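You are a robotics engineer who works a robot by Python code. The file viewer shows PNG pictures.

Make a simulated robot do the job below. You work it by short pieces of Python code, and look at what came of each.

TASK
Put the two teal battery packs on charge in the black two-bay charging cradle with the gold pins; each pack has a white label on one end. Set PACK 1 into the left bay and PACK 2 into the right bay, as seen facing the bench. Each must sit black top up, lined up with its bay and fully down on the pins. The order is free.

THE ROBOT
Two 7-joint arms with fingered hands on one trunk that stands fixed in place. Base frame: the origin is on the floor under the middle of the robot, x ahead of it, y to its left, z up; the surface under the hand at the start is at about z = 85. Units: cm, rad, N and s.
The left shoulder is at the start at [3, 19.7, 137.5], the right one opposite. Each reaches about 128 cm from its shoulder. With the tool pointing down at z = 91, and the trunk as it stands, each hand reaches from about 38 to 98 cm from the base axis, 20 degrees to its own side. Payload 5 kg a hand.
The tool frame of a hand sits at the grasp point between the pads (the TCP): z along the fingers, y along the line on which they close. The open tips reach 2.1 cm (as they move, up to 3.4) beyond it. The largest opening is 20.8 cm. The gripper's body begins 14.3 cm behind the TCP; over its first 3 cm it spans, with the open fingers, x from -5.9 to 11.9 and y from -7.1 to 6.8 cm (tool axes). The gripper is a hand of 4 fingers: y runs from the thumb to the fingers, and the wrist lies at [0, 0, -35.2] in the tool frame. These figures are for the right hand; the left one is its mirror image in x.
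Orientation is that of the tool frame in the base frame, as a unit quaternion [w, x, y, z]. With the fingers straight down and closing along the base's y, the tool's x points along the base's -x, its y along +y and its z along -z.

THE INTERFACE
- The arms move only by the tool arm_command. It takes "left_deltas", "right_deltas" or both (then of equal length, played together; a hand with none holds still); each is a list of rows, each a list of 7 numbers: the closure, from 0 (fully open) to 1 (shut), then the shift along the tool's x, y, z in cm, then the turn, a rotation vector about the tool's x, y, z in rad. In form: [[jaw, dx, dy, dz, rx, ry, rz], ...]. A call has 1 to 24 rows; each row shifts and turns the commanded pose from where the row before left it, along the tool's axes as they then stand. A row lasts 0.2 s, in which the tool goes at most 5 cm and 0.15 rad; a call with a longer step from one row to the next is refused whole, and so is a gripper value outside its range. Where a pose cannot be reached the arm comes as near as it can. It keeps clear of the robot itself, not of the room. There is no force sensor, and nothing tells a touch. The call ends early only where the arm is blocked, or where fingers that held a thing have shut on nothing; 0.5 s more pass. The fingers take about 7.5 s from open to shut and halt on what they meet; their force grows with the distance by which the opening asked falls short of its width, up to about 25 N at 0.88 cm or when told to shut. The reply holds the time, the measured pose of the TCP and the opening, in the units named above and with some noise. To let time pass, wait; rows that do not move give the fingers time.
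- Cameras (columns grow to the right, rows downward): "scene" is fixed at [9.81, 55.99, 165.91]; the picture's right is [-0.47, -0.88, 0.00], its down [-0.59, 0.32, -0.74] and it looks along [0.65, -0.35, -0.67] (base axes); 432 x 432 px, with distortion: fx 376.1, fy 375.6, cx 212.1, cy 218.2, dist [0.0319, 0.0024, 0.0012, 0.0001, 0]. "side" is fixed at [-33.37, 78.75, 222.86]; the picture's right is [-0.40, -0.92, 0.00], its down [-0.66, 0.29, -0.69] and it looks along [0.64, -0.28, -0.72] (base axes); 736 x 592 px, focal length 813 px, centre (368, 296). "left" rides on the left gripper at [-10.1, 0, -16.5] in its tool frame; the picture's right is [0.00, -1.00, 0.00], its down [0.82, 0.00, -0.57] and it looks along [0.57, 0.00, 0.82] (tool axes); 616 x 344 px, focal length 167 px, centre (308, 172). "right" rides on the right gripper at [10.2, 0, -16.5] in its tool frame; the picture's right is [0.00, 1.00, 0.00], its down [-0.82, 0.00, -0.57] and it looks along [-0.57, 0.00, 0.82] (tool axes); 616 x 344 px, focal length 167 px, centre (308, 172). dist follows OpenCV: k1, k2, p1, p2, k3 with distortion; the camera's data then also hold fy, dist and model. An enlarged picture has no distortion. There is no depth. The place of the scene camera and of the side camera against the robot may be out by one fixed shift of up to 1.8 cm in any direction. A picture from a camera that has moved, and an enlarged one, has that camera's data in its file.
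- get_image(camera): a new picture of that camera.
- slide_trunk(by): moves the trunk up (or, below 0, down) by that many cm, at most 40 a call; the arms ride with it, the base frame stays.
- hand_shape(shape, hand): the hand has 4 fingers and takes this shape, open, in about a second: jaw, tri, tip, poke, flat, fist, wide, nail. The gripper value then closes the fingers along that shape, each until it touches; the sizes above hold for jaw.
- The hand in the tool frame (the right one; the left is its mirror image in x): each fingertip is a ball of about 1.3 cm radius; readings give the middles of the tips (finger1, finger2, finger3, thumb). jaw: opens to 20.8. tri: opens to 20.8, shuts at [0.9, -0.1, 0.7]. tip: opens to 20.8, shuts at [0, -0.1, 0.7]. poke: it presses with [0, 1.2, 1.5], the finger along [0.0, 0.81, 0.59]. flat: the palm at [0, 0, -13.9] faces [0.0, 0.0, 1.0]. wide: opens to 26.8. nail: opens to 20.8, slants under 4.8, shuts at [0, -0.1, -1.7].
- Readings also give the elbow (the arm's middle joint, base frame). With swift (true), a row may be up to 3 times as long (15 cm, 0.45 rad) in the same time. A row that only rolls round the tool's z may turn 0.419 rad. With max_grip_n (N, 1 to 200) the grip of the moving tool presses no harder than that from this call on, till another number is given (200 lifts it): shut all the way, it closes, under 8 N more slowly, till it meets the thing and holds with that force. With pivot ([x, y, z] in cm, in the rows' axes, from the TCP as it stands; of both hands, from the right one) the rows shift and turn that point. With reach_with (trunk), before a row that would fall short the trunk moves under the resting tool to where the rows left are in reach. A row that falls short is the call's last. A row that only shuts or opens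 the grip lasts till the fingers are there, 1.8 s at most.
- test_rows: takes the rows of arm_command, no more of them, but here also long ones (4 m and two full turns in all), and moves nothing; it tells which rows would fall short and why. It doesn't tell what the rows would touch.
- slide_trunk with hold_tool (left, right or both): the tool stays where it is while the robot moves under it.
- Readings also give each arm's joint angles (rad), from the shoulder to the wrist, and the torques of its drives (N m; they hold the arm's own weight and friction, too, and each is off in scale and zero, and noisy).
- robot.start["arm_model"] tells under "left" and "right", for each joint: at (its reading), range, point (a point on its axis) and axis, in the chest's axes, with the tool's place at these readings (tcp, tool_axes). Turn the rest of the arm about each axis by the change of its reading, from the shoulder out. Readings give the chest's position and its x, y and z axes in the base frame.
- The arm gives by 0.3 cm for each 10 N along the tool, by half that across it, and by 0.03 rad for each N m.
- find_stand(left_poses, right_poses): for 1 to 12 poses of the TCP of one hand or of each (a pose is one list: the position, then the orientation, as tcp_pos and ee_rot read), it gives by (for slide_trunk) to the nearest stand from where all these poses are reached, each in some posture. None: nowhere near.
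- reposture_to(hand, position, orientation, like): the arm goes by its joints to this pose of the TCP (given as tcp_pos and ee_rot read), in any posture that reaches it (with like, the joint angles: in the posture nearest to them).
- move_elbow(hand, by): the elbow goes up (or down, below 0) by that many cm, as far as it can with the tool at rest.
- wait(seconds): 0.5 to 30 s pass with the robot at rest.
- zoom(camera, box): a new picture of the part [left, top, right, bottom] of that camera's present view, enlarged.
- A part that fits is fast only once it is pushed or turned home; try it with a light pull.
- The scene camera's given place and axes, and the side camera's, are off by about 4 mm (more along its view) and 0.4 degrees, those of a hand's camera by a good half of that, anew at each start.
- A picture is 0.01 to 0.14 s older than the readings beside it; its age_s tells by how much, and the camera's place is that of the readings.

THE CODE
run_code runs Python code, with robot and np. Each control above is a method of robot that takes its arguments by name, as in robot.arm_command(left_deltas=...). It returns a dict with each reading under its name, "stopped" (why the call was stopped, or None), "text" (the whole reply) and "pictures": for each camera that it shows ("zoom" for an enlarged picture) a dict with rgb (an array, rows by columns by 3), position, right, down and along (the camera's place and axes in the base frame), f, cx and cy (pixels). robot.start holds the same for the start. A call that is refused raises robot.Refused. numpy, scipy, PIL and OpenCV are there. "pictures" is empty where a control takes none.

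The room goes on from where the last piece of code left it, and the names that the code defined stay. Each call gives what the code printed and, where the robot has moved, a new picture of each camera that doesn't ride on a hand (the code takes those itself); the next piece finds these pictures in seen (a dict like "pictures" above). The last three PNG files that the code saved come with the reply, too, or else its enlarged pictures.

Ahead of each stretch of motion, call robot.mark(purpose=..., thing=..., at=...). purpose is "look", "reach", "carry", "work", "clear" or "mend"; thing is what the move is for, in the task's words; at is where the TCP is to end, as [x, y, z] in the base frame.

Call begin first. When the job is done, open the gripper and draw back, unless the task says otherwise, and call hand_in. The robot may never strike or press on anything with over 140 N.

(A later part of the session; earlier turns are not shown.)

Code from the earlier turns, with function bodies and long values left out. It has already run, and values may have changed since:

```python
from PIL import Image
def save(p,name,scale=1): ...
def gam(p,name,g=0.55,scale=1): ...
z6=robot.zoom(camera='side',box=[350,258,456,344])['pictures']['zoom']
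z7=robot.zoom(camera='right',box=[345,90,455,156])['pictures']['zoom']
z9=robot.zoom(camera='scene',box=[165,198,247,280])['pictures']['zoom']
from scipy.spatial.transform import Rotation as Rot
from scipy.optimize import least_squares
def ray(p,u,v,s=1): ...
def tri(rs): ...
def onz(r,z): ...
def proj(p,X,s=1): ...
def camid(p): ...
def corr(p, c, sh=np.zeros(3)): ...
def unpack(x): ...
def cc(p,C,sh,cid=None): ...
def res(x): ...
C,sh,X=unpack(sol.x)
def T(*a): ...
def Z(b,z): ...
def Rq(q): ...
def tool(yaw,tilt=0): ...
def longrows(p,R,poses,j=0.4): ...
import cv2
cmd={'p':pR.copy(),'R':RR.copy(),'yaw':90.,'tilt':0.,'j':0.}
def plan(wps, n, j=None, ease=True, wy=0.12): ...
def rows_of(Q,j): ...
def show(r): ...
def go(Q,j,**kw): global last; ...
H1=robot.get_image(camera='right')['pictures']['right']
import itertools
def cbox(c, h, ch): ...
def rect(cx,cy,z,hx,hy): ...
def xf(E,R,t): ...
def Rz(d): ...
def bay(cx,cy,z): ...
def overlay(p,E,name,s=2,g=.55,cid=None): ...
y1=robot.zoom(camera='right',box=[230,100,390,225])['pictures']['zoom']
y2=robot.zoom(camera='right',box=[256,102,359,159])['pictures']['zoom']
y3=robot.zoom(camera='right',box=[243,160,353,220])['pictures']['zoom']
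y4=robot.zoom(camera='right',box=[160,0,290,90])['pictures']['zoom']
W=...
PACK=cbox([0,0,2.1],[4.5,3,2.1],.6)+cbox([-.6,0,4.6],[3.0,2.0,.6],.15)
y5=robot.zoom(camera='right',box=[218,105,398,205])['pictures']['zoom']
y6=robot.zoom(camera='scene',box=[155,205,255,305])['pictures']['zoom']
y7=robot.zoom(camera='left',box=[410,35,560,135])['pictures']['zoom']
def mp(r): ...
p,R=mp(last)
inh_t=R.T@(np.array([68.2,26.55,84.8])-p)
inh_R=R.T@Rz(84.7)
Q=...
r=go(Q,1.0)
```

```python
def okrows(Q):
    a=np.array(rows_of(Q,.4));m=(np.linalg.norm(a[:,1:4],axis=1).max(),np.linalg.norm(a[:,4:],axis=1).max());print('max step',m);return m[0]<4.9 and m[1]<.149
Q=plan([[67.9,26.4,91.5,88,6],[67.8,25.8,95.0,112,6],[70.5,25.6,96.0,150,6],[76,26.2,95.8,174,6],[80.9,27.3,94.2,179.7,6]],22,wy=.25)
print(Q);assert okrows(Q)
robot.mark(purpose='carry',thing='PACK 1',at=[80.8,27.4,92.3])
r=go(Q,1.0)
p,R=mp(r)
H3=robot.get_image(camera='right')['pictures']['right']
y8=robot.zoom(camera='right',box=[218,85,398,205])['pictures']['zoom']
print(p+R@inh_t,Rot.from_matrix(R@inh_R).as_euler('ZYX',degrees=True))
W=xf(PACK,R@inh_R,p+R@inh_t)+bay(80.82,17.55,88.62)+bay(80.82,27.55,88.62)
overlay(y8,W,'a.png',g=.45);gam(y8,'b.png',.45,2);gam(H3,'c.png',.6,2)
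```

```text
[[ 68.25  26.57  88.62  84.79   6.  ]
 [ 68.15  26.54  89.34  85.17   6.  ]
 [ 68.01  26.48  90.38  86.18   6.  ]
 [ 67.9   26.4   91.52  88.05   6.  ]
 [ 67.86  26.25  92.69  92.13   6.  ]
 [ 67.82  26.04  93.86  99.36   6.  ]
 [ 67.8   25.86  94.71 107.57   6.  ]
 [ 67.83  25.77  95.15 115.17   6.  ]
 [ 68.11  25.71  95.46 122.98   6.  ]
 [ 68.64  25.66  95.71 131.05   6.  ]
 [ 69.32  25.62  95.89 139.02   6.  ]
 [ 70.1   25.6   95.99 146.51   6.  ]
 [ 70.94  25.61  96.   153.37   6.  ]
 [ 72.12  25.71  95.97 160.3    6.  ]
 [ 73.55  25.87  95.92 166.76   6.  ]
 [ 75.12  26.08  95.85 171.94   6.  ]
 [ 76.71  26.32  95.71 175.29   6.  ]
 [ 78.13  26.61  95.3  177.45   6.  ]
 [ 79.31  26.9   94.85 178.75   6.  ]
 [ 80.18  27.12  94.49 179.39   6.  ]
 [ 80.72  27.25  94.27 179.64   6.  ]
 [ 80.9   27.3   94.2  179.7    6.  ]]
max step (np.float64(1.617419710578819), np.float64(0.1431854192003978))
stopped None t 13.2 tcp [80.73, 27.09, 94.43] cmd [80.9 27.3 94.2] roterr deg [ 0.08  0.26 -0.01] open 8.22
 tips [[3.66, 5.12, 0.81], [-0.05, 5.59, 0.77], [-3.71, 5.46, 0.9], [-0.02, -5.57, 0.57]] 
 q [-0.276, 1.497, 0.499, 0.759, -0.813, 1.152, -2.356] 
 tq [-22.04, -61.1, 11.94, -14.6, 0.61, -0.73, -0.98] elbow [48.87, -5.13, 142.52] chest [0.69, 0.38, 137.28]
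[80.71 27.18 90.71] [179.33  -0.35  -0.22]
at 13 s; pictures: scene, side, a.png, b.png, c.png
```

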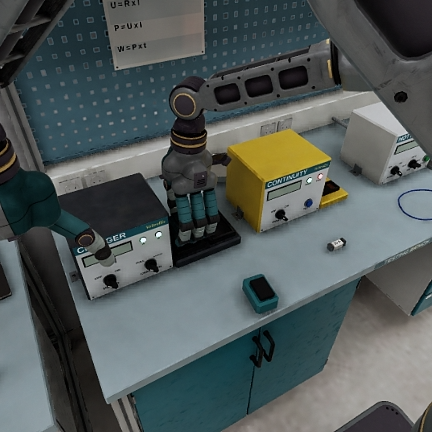

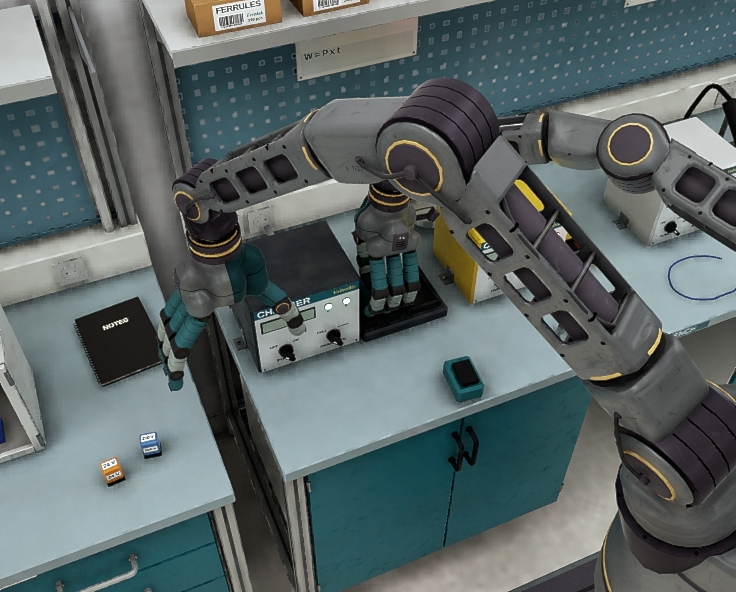

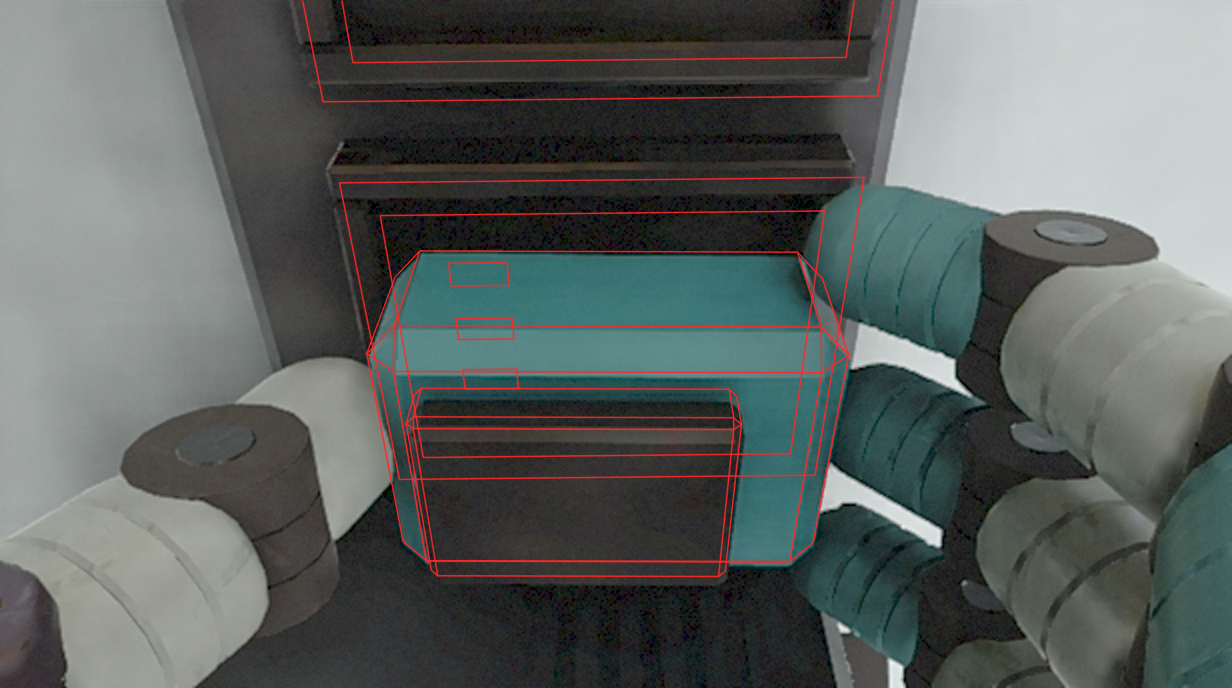

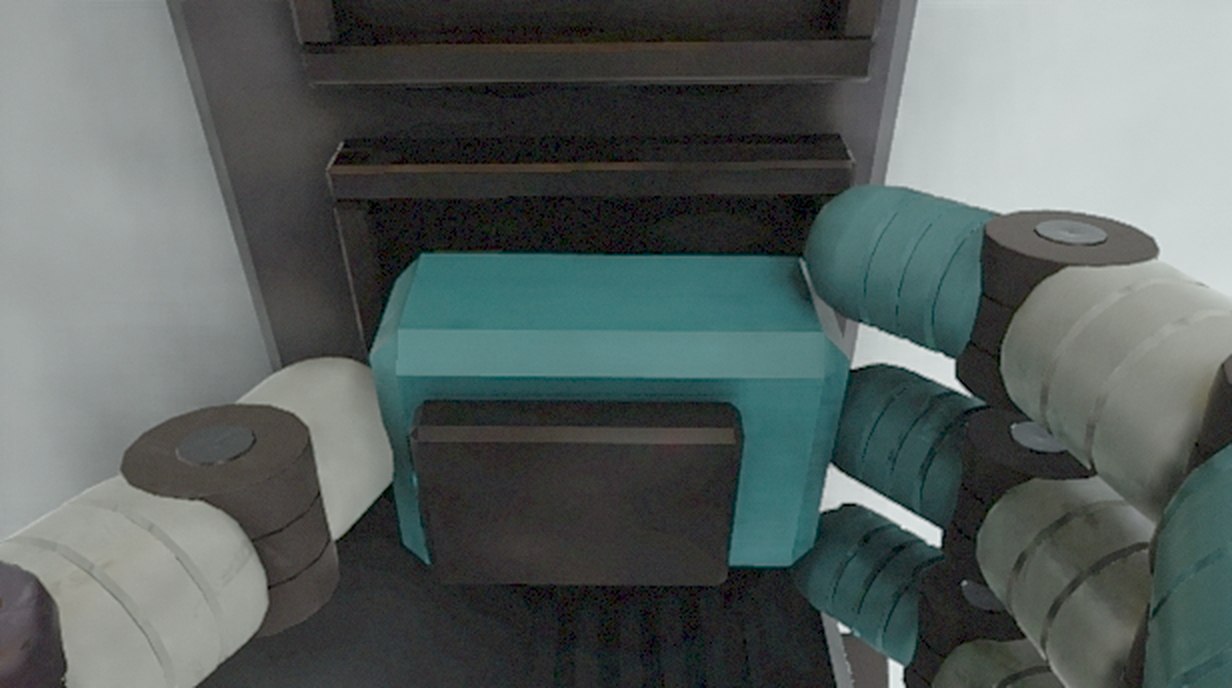

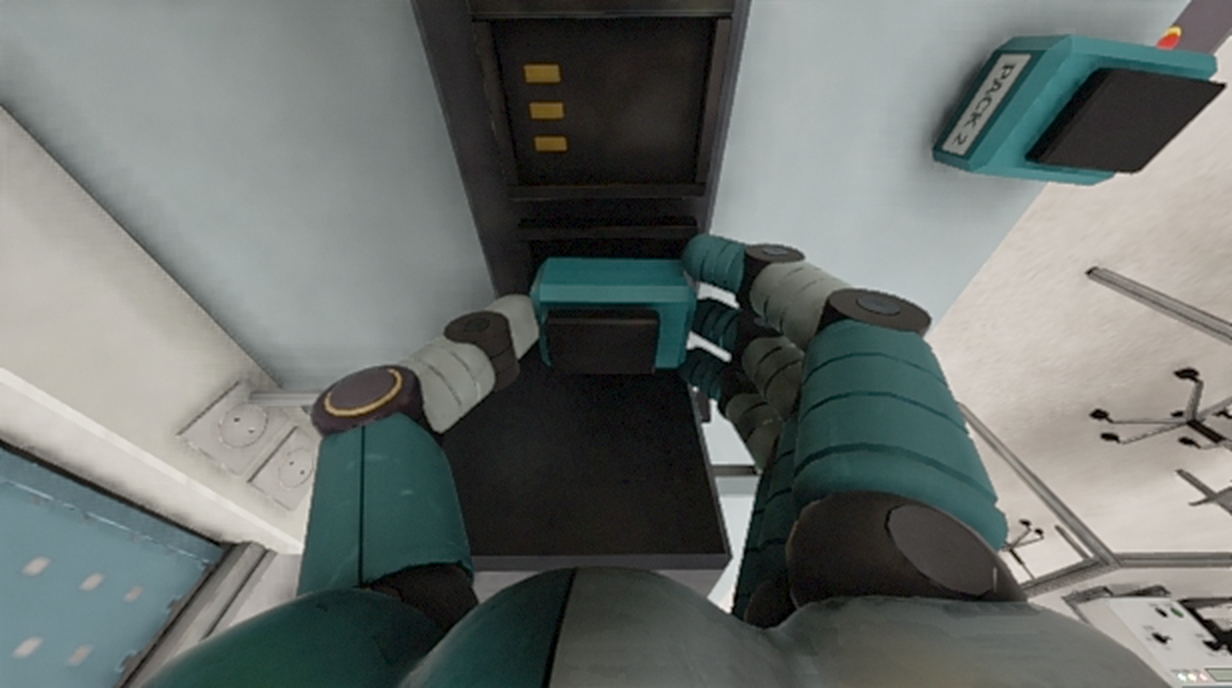

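```python
r3=last
y9=robot.zoom(camera='right',box=[190,0,420,130])['pictures']['zoom']
y10=robot.zoom(camera='right',box=[450,5,616,100])['pictures']['zoom']
y11=robot.zoom(camera='scene',box=[165,198,247,280])['pictures']['zoom']
def pins(p):
    a=np.asarray(p['rgb']).astype(float);a=cv2.GaussianBlur(a,(0,0),1)
    m=((a[...,0]-a[...,2]>35)&(a[...,0]>a[...,1])).astype(np.uint8)
    n,l,st,ce=cv2.connectedComponentsWithStats(m)
    return [(round(ce[i][0]+.5,1),round(ce[i][1]+.5,1),int(st[i,4])) for i in range(1,n) if 40<st[i,4]<3000]
for nm,p in dict(z6=z6,z7=z7,z9=z9,y3=y3,y9=y9).items(): print(nm,[(float(a),float(b),c) for a,b,c in pins(p)])
gam(y9,'a.png',.4,2);gam(y10,'b.png',.6,2);gam(y11,'c.png',.45,2)
```

```text
z6 [(443.5, 161.0, 530), (403.5, 174.1, 552), (363.1, 186.8, 586), (7.4, 202.9, 91), (33.6, 198.6, 49), (18.9, 203.0, 58), (171.2, 246.4, 597), (129.7, 259.4, 603), (88.7, 273.2, 552)]
z7 [(214.0, 239.2, 310), (158.8, 240.1, 297), (186.3, 239.8, 308)]
z9 [(255.9, 107.5, 146), (233.2, 116.7, 152), (209.8, 125.1, 165), (97.5, 165.7, 178), (72.9, 174.8, 177), (47.9, 183.8, 179)]
y3 [(458.7, 235.2, 413), (419.1, 237.3, 406), (379.9, 239.8, 429), (198.9, 250.3, 425), (160.7, 252.5, 415), (123.0, 255.0, 402)]
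y9 [(218.0, 96.9, 842), (224.2, 146.1, 694), (229.2, 189.4, 483)]
at 13 s; pictures: a.png, b.png, c.png
```

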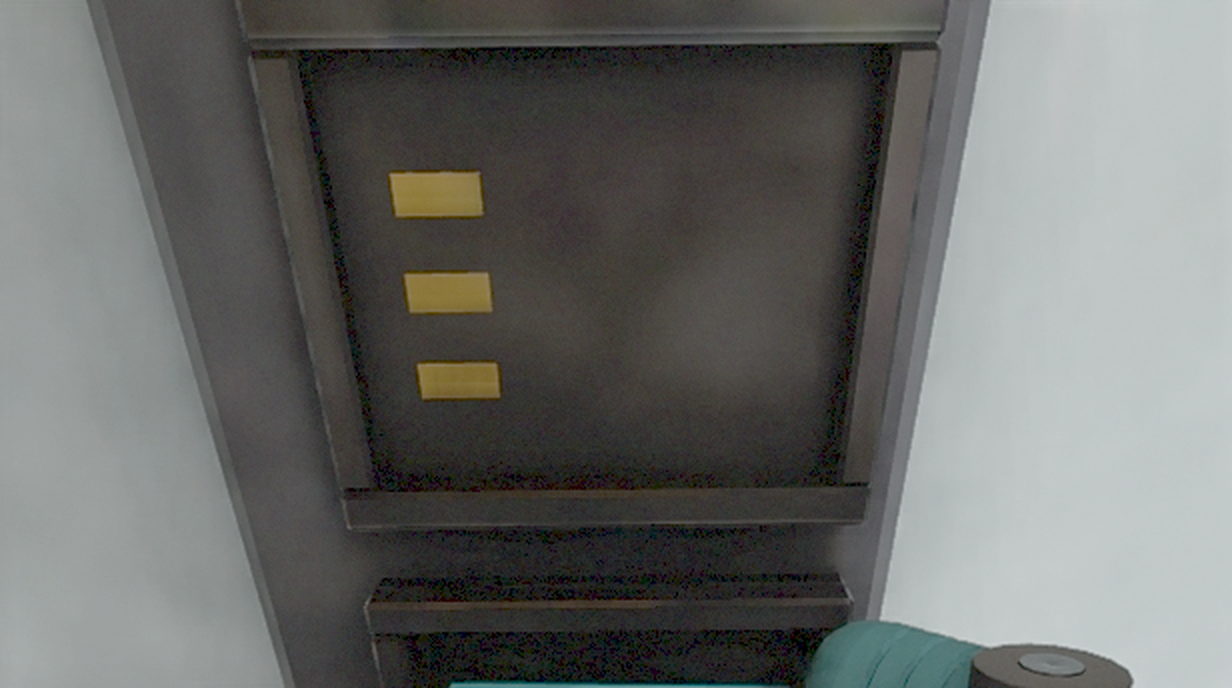

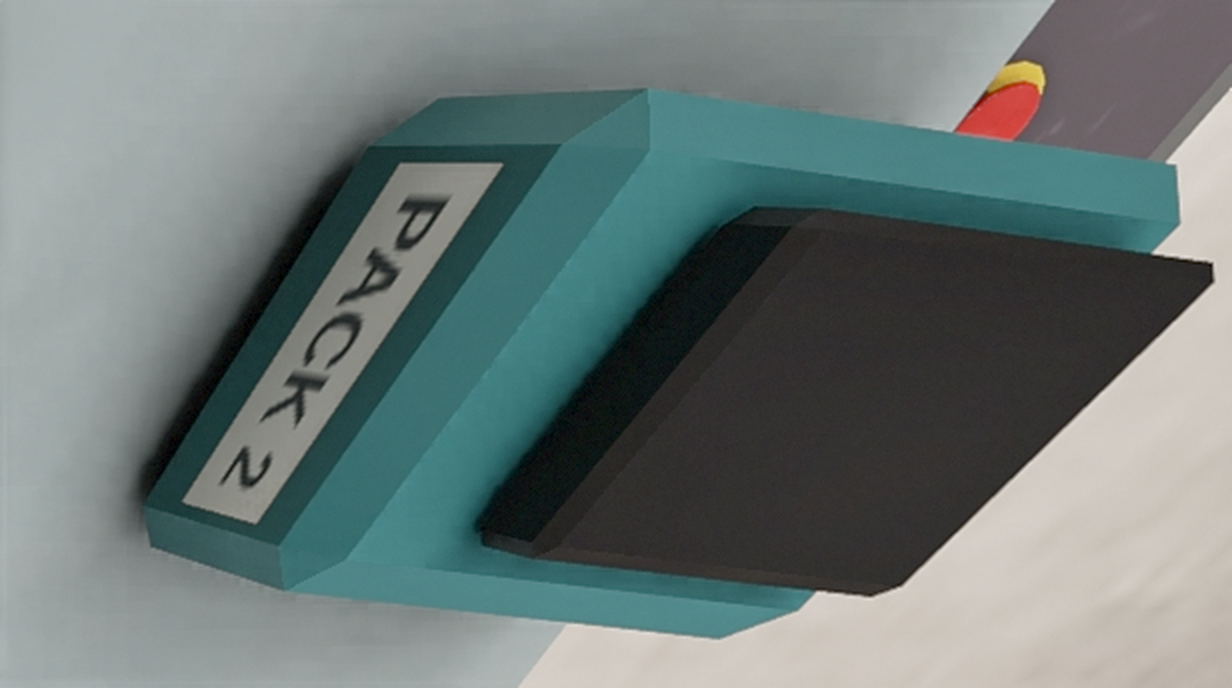

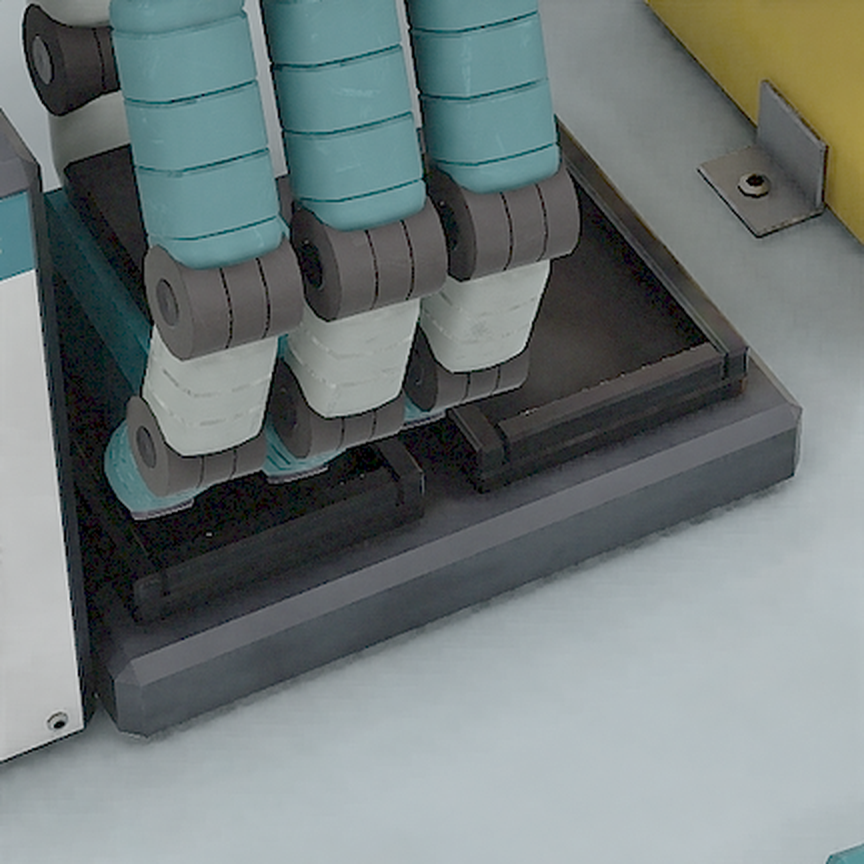

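```python
def fitpose(ob,x0,sig,cid='right'):
    x0=np.array(x0,float)
    def f(x):
        R=Rot.from_euler('ZYX',x[3:],degrees=True).as_matrix();r=[]
        for p,uv,M in ob: r+=list((proj(cc(p,C,sh,cid),R@np.array(M)+x[:3],2)[0]-uv)/1.5)
        return np.array(r+list((x-x0)/np.array(sig)))
    s=least_squares(f,x0);print('fit',s.x,'res',s.fun[:-6]*1.5);return s.x
cr=[(y9,(436,194),(3,-6.5,0)),(y9,(448,292),(3,-5,0)),(y9,(458,381),(3,-3.5,0)),(y9,(347,529),(5.65,-.87,.86)),(y9,(864,521),(-5.65,-.87,.86)),(y9,(367,603),(5.65,.85,.84)),(y9,(852,598),(-5.65,.85,.84)),(y9,(247,42),(5.65,-8.42,.84)),(y9,(941,35),(-5.65,-8.42,.84))]
cp=fitpose(cr,[80.82,22.55,88.64,0,0,0],[2,2,2,3,.3,.3])
cp2=fitpose(cr,[80.82,22.55,88.64,0,0,0],[2,2,.01,3,.3,.3])
pk=[(y8,(422,253),(-3.9,3,.6)),(y8,(801,256),(3.9,3,.6)),(y8,(400,329),(-3.9,3,3.6)),(y8,(824,332),(3.9,3,3.6)),(y8,(398,375),(-3.9,2.4,4.2)),(y8,(823,378),(3.9,2.4,4.2)),(y8,(370,357),(-4.5,2.4,3.6)),(y8,(851,360),(4.5,2.4,3.6)),(y8,(795,567),(3.9,-2.4,4.2)),(y8,(402,543),(-4.5,-2.4,3.6))]
pp=fitpose(pk,[80.71,27.18,90.71,179.33,-.35,-.22],[2,2,2,5,5,5])
Rp=Rot.from_euler('ZYX',pp[3:],degrees=True).as_matrix()
p2=[(y10,(368,146),(4.5,-2.4,.6)),(y10,(438,98),(3.9,-3,.6)),(y10,(561,145),(4.5,-2.4,3.6)),(y10,(647,88),(3.9,-3,3.6)),(y10,(650,149),(3.9,-2.4,4.2)),(y10,(144,507),(4.5,2.4,.6)),(y10,(150,546),(3.9,3,.6)),(y10,(279,545),(4.5,2.4,3.6)),(y10,(286,590),(3.9,3,3.6)),(y10,(722,638),(-3.9,3,3.6)),(y10,(1175,165),(-3.9,-3,3.6)),(y10,(1180,224),(-3.9,-2.4,4.2))]
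pp2=fitpose(p2,[55.34,18.24,84.8,-5.9,0,0],[2,2,2,5,2,2])
overlay(y11,xf(PACK,Rp,pp[:3]-cp[:3]+np.array([80.82,22.61,88.64]))+bay(80.82,27.61,88.62),'a.png',g=.45)
```

```text
fit [81.05 22.21 88.62  0.06 -0.1  -0.03] res [-0.18 -1.65 -0.32 -0.76  0.26 -1.49  0.97 -1.79  1.39 -0.11 -2.52  1.23
  1.06  0.27 -0.44  2.61 -0.07  1.02]
fit [81.04 22.21 88.64  0.06 -0.09  0.03] res [-0.24 -1.69 -0.39 -0.71  0.19 -1.38  0.78 -1.58  1.64  0.12 -2.71  1.52
  1.3   0.58 -0.62  2.39  0.21  0.82]
fit [ 80.66  27.24  90.75 179.02  -0.34  -0.24] res [ 0.98  0.73 -0.4   0.78 -2.14 -0.28  0.59 -0.03 -1.24 -0.4   2.09 -0.26
  0.14 -0.39  0.79  0.2  -3.56 -1.29  2.76  1.08]
fit [55.47 17.94 84.74 -5.97  0.23  0.16] res [-0.29  1.02  0.33  0.74  0.63 -1.22 -0.22  0.43 -0.58 -0.07 -0.19 -1.52
  1.37  0.65  0.73  0.28 -0.79  0.35 -1.41  1.09  0.36 -0.69  0.09 -0.76]
at 13 s; pictures: a.png
```

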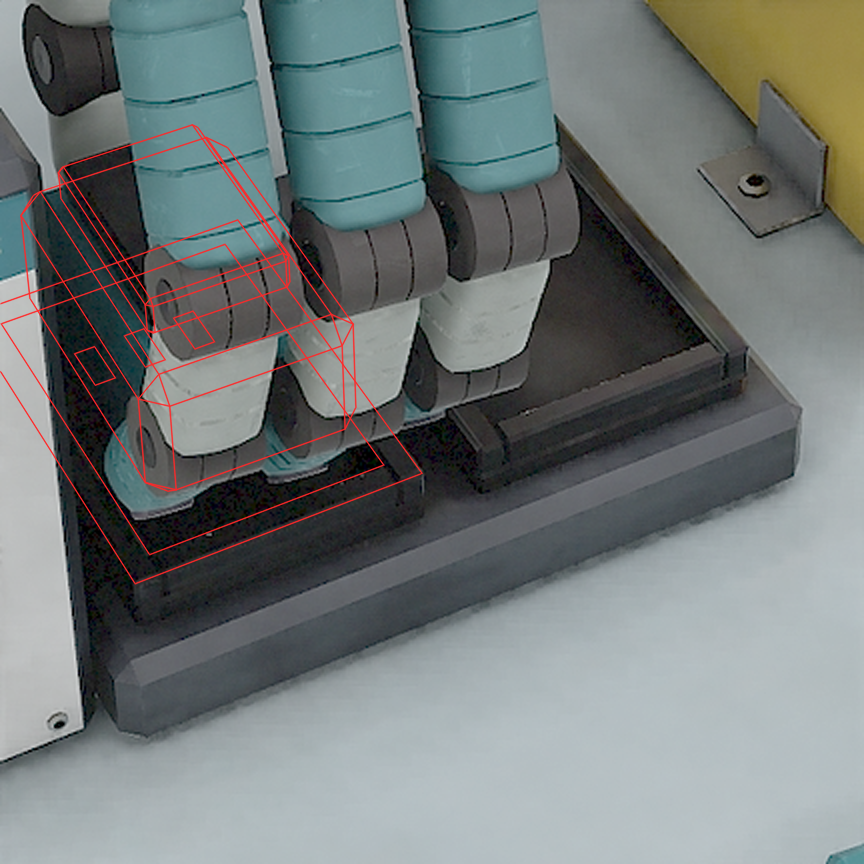

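```python
Q=plan([[81.26,27.26,93.6,180.55,6],[81.28,27.25,91.9,180.6,6]],7)
print(Q);assert okrows(Q)
r=go(Q,1.0)
p3,R3=mp(r3);inh_t=R3.T@(pp[:3]-p3);inh_R=R3.T@Rp
p,R=mp(r)
y12=robot.zoom(camera='right',box=[218,85,398,205])['pictures']['zoom']
print(p+R@inh_t,Rot.from_matrix(R@inh_R).as_euler('ZYX',degrees=True))
W=xf(PACK,R@inh_R,p+R@inh_t)+bay(81.05,17.21,88.62)+bay(81.05,27.21,88.62)
overlay(y12,W,'a.png',g=.45);gam(y12,'b.png',.4,2)
y13=robot.zoom(camera='scene',box=[130,190,250,290])['pictures']['zoom'];gam(y13,'c.png',.5,2)
```

```text
[[ 81.03  27.29  94.04 180.02   6.  ]
 [ 81.25  27.26  93.67 180.53   6.  ]
 [ 81.27  27.26  93.28 180.57   6.  ]
 [ 81.27  27.25  92.86 180.59   6.  ]
 [ 81.28  27.25  92.43 180.6    6.  ]
 [ 81.28  27.25  92.04 180.6    6.  ]
 [ 81.28  27.25  91.9  180.6    6.  ]]
max step (np.float64(0.43598652668388704), np.float64(0.008925638568182848))
stopped None t 15.0 tcp [81.23, 27.12, 92.52] cmd [81.28 27.25 91.9 ] roterr deg [-0.41  0.37 -0.01] open 8.22
 tips [[3.71, 5.0, 0.86], [-0.05, 5.59, 0.77], [-3.71, 5.46, 0.9], [0.05, -5.58, 0.62]] 
 q [-0.283, 1.545, 0.494, 0.696, -0.813, 1.161, -2.396] 
 tq [-20.0, -55.01, 8.39, -14.8, 0.51, -1.01, -0.86] elbow [48.2, -4.76, 140.6] chest [0.64, 0.36, 137.29]
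[81.15 27.23 88.84] [179.92  -0.45   0.25]
at 15 s; pictures: scene, side, a.png, b.png, c.png
```

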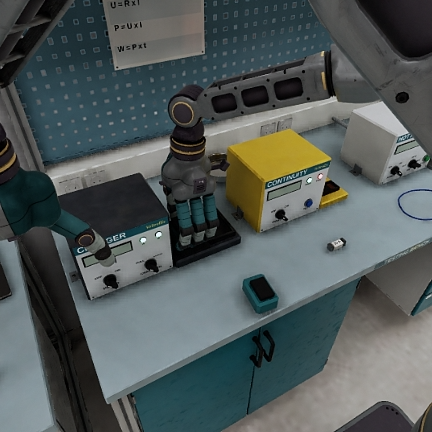

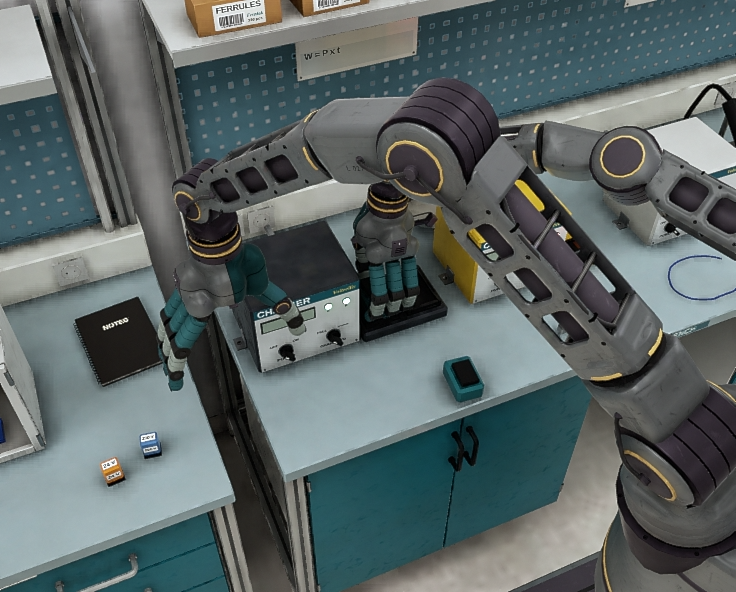

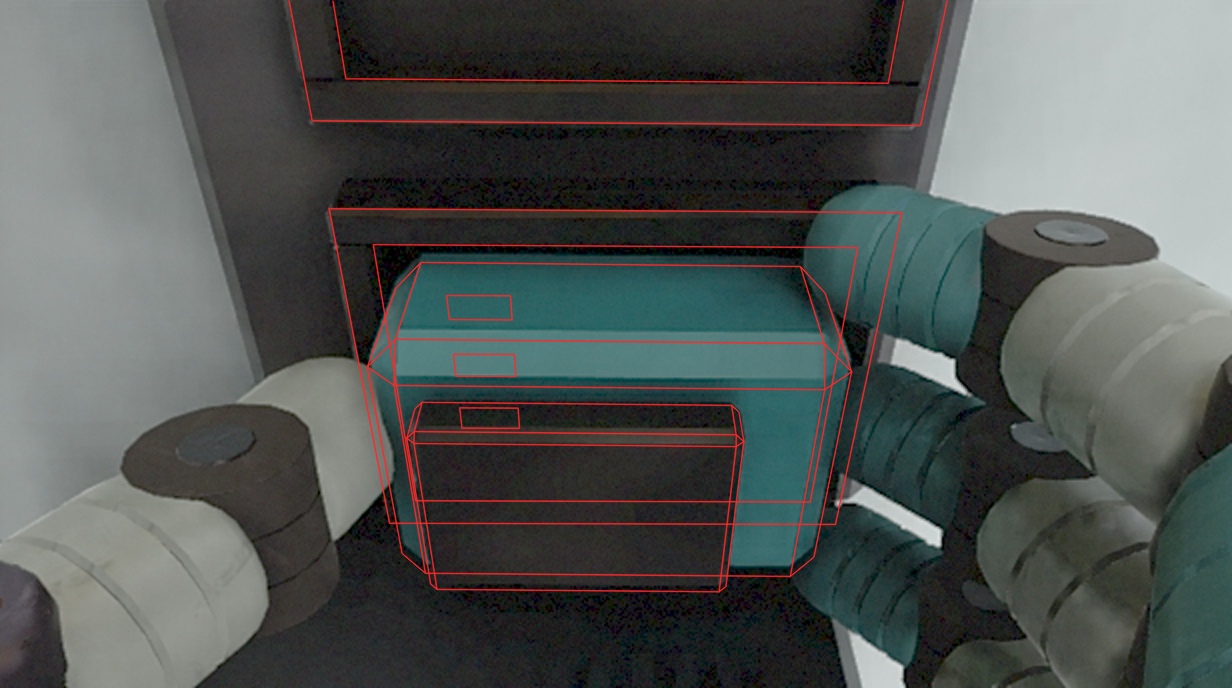

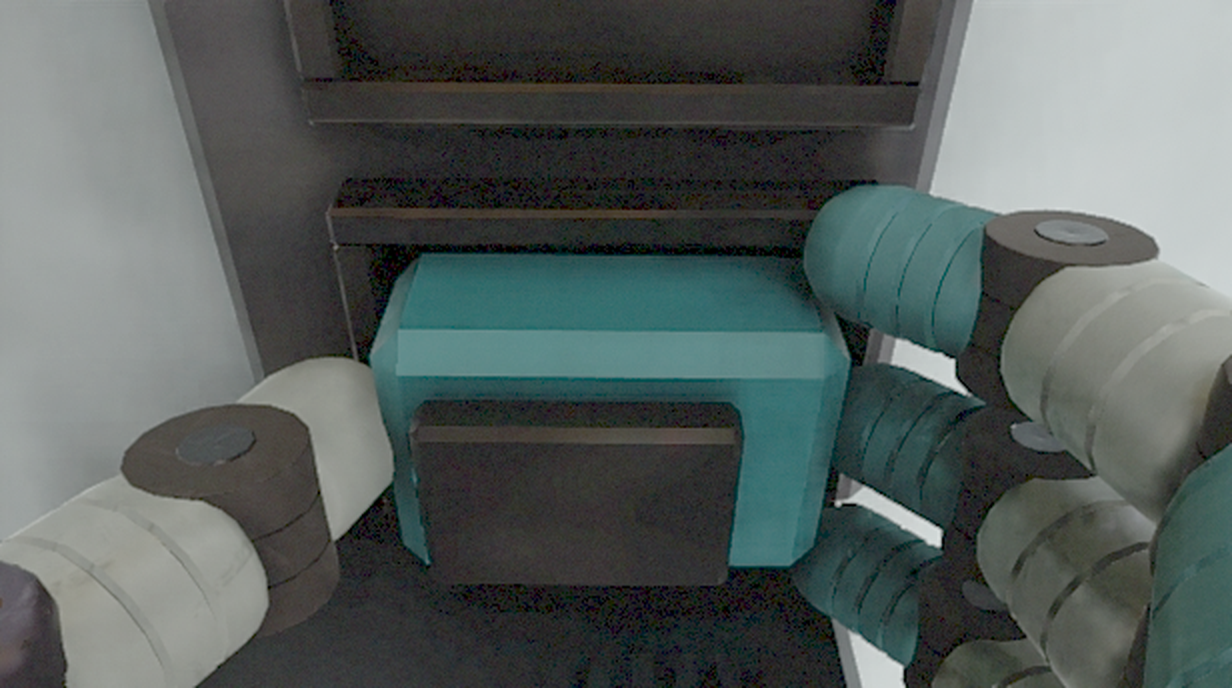

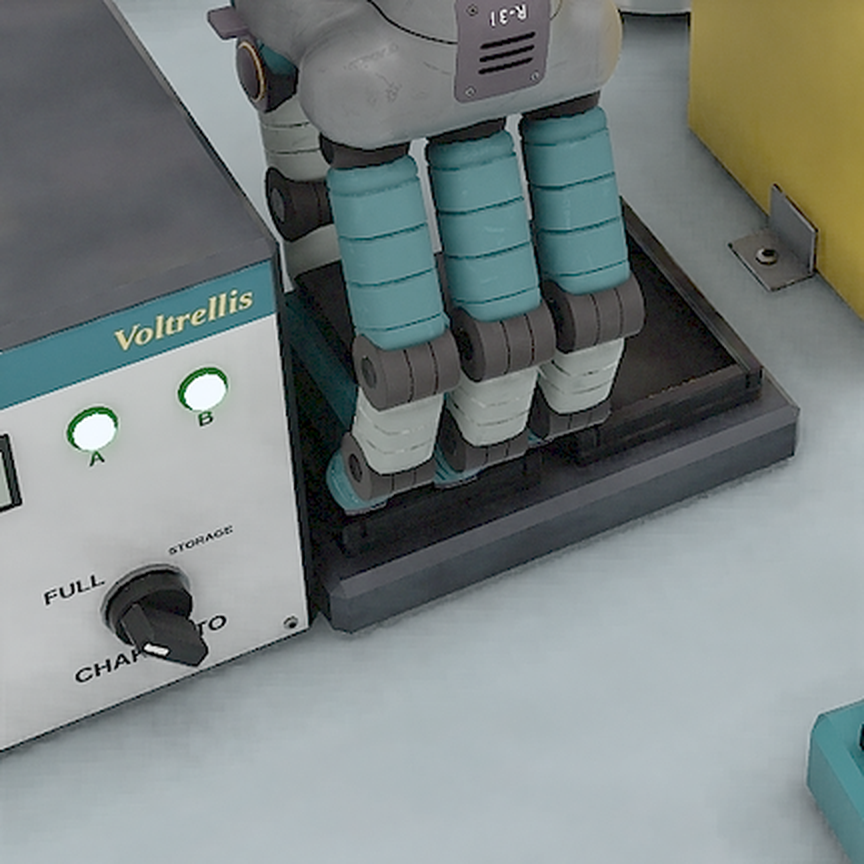

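```python
def camT(p):
    q=cc(p,C,sh,'right');return q['position'],np.stack([q['right'],q['down'],q['along']],1)
a,A=camT(y8);b,B=camT(y12)
print(b+B@A.T@(pp[:3]-a),Rot.from_matrix(B@A.T@Rp).as_euler('ZYX',degrees=True))
y14=robot.zoom(camera='right',box=[190,0,420,130])['pictures']['zoom']
pn=sorted(pins(y14),key=lambda t:t[1]);print(pn)
cr=[(y14,(2*u,2*v),(3,-6.5+1.5*i,0)) for i,(u,v,_) in enumerate(pn)]+[(y12,(310,123),(5.65,-.87,.86)),(y12,(914,127),(-5.65,-.87,.86)),(y12,(328,211),(5.65,.85,.84))]
fitpose(cr,[81.05,22.21,88.62,0,0,0],[2,2,2,3,.3,.3])
```

```text
[81.12 27.13 88.64] [-179.93   -0.39    0.15]
[(np.float64(226.0), np.float64(103.3), 1080), (np.float64(231.6), np.float64(156.5), 846), (np.float64(236.5), np.float64(202.7), 633)]
fit [81.13 22.29 88.54  0.09  0.02 -0.03] res [ 0.87 -0.4  -0.05  0.07 -0.76  2.17 -0.07 -0.44  0.45 -0.73 -0.57 -0.63]
at 15 s; pictures: 051_zoom.png
```

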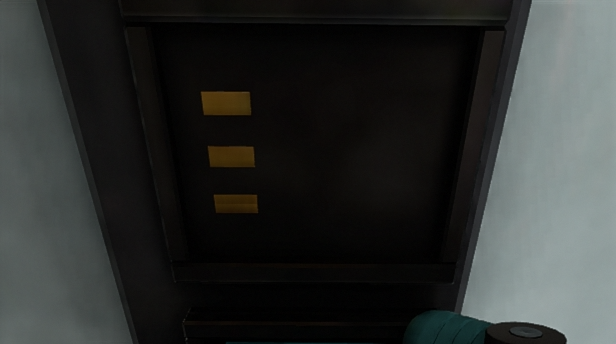

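```python
robot.mark(purpose='clear',thing='PACK 1',at=[80.3,26.4,98.0])
Q0=np.array([list(cmd['p'])+[cmd['yaw'],cmd['tilt']]])
Q=plan([[81.25,27.0,96.0,180.5,6],[79.5,26.0,98.3,180,5.7],[70,22.3,98.6,177.5,3.3],[59,18.7,96.5,174.6,.5],[55.7,18.15,93,174,0],[55.57,18.15,88.05,174,0]],23)
print(Q);assert okrows(Q)
k=6
r=go(np.vstack([Q0,Q[:k]]),0.42)
assert r['stopped'] is None and r['right_opening']>11
robot.mark(purpose='reach',thing='PACK 2',at=[55.4,18.05,88.3])
r=go(Q[k:],0.42)
y15=robot.zoom(camera='right',box=[218,105,398,205])['pictures']['zoom']
overlay(y15,xf(PACK,Rz(-5.95),np.array([55.4,18.05,84.8])),'a.png');gam(y15,'b.png',.55,2)
y16=robot.zoom(camera='left',box=[410,35,560,175])['pictures']['zoom'];gam(y16,'c.png',.6,2)
```

```text
[[ 81.28  27.25  92.25 180.6    6.  ]
 [ 81.28  27.23  93.01 180.59   6.  ]
 [ 81.27  27.18  94.13 180.57   6.  ]
 [ 81.26  27.06  95.52 180.52   6.  ]
 [ 80.78  26.68  97.23 180.35   5.92]
 [ 79.18  25.84  98.33 179.91   5.64]
 [ 77.38  25.05  98.45 179.43   5.23]
 [ 75.29  24.22  98.53 178.88   4.69]
 [ 73.06  23.39  98.58 178.3    4.1 ]
 [ 70.85  22.6   98.6  177.72   3.52]
 [ 68.74  21.85  98.57 177.16   2.97]
 [ 66.58  21.06  98.38 176.56   2.39]
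 [ 64.39  20.29  98.03 175.96   1.79]
 [ 62.27  19.58  97.56 175.38   1.23]
 [ 60.29  19.    96.98 174.89   0.76]
 [ 58.49  18.6   96.25 174.5    0.41]
 [ 56.58  18.28  94.72 174.15   0.12]
 [ 55.69  18.15  92.89 174.     0.  ]
 [ 55.62  18.15  91.32 174.     0.  ]
 [ 55.59  18.15  89.95 174.     0.  ]
 [ 55.57  18.15  88.92 174.     0.  ]
 [ 55.57  18.15  88.27 174.     0.  ]
 [ 55.57  18.15  88.05 174.     0.  ]]
max step (np.float64(2.4622390666504392), np.float64(0.014865958862943876))
stopped None t 17.9 tcp [79.03, 25.95, 98.8] cmd [79.18 25.84 98.33] roterr deg [ 0.28 -0.24 -0.  ] open 12.11
 tips [[3.67, 7.38, 0.74], [0.01, 7.24, 0.85], [-3.71, 7.34, 0.96], [0.0, -7.46, 0.6]] 
 q [-0.251, 1.379, 0.508, 0.934, -0.831, 1.127, -2.288] 
 tq [-20.0, -57.46, 10.76, -13.79, 0.4, -0.71, -0.78] elbow [48.62, -8.5, 147.24] chest [0.57, 0.23, 137.33]
stopped None t 21.5 tcp [55.45, 18.17, 88.3] cmd [55.57 18.15 88.05] roterr deg [-0.08  0.09  0.16] open 12.11
 tips [[3.67, 7.38, 0.74], [0.01, 7.24, 0.85], [-3.71, 7.34, 0.96], [0.0, -7.46, 0.6]] 
 q [-0.3, 1.169, 0.288, 1.756, -1.04, 0.688, -1.635] 
 tq [-15.01, -45.85, 11.44, -9.3, 0.05, 0.13, -1.29] elbow [46.23, -10.8, 156.53] chest [0.56, 0.26, 137.36]
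at 22 s; pictures: scene, side, a.png, b.png, c.png
```

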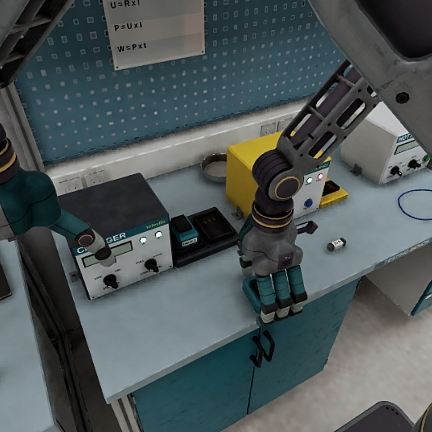

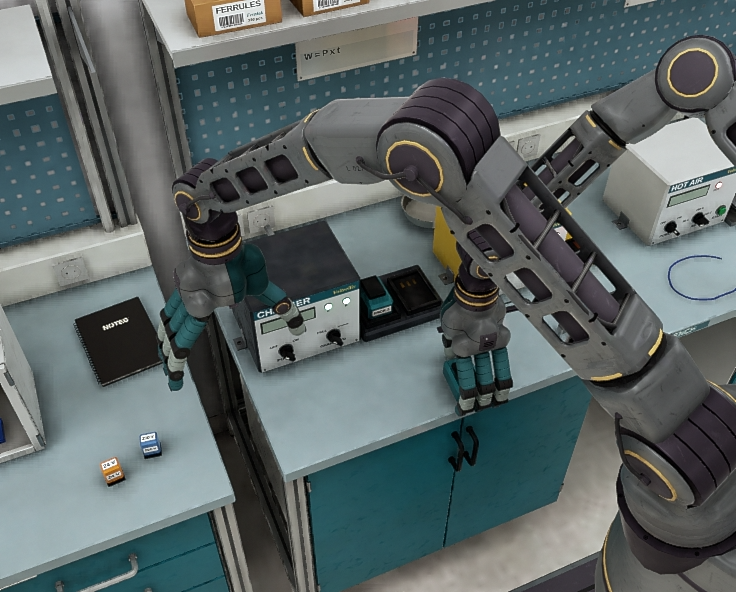

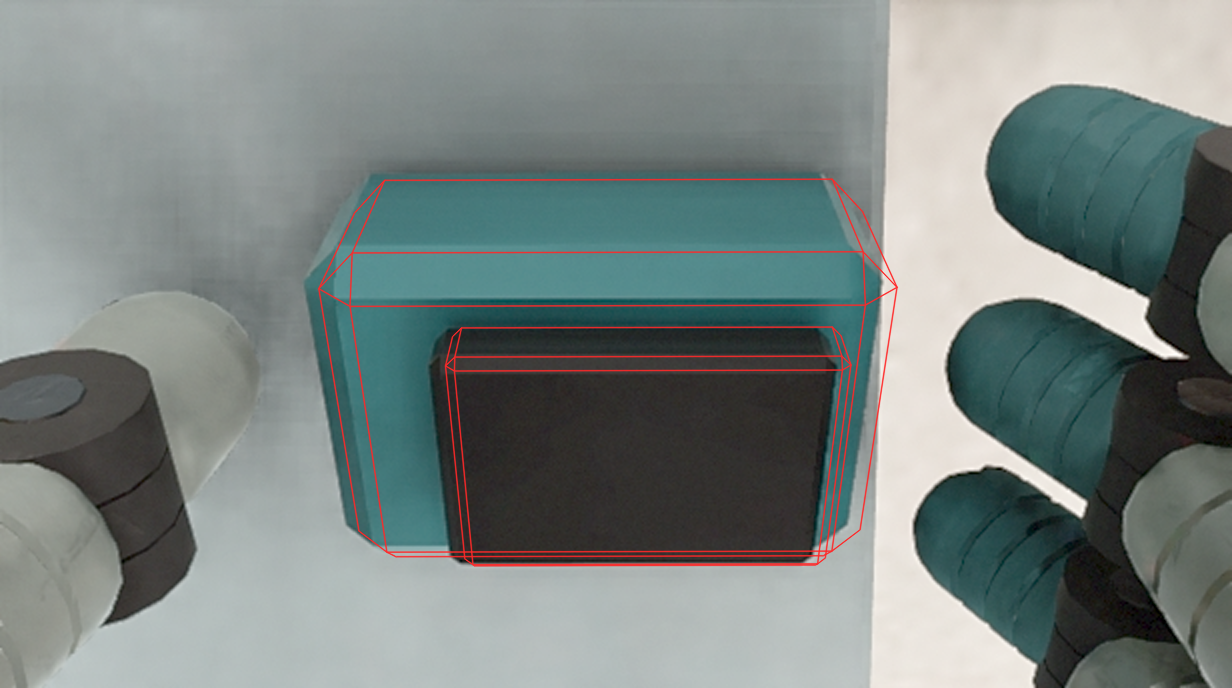

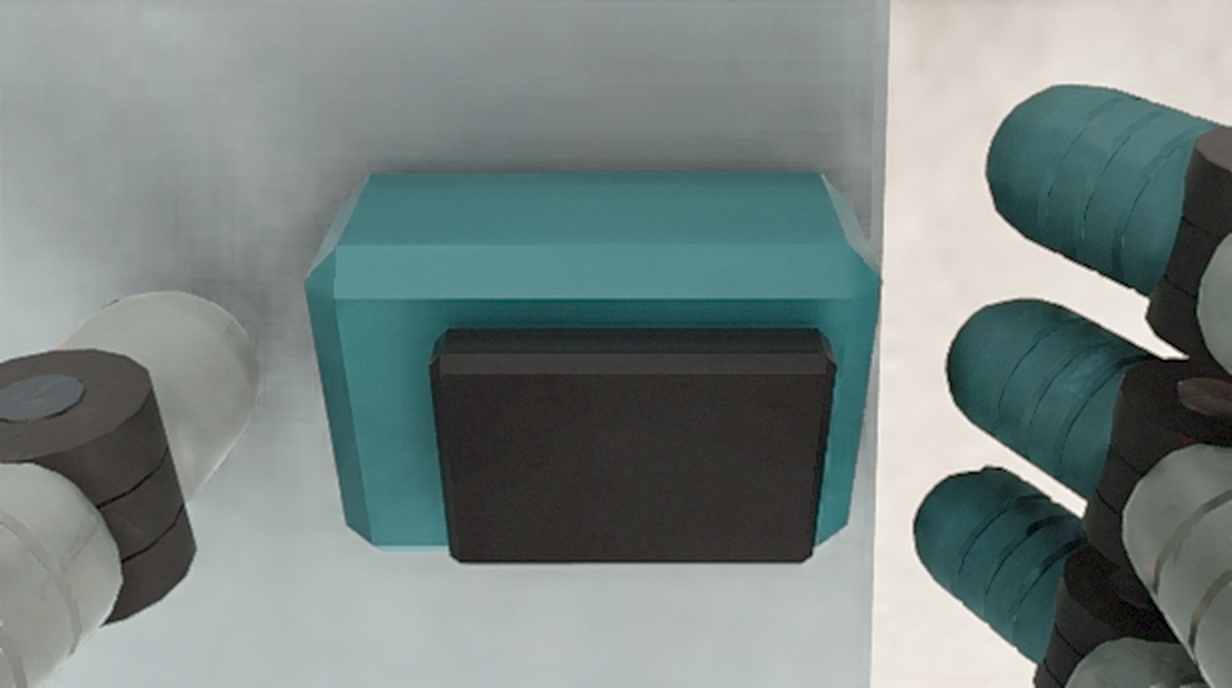

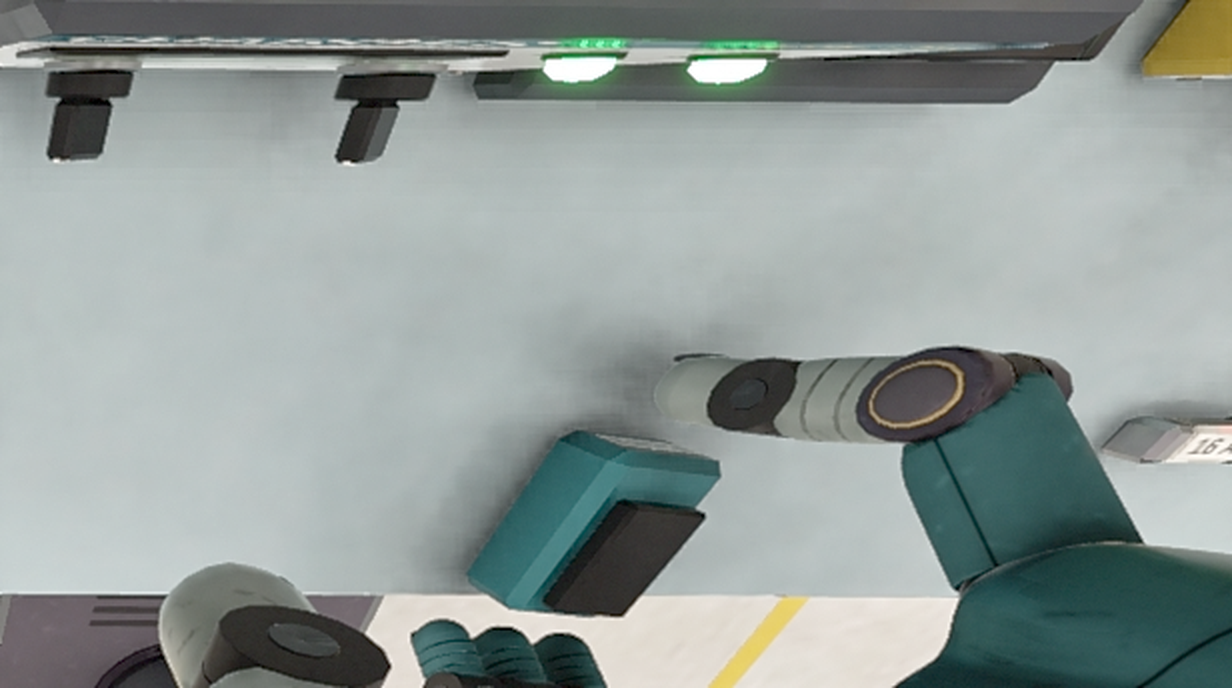

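```python
q=[55.76,17.98,88.05,174,0]
r=go(np.array([q,q]),[0.45,1.0],max_grip_n=20)
r4=r
y17=robot.zoom(camera='right',box=[218,85,398,205])['pictures']['zoom']
gam(y17,'a.png',.55,2)
y18=robot.zoom(camera='side',box=[350,258,456,344])['pictures']['zoom']
gam(y18,'b.png',.45,1.5)
overlay(y18,xf(PACK,Rz(180),np.array([80.82,27.55,88.64]))+bay(80.82,27.61,88.62)+bay(80.82,17.61,88.62),'c.png',s=1.5,g=.45)
```

```text
stopped None t 24.2 tcp [55.7, 18.05, 88.15] cmd [55.76 17.98 88.05] roterr deg [0.09 0.08 0.25] open 8.07
 tips [[3.71, 4.69, 0.81], [0.06, 5.73, 0.79], [-3.69, 5.58, 0.73], [0.09, -5.58, 0.62]] 
 q [-0.295, 1.169, 0.29, 1.752, -1.038, 0.688, -1.644] 
 tq [-15.26, -46.29, 10.97, -9.57, 0.37, -0.42, -0.8] elbow [46.3, -11.41, 156.54] chest [0.56, 0.25, 137.36]
at 24 s; pictures: scene, side, a.png, b.png, c.png
```

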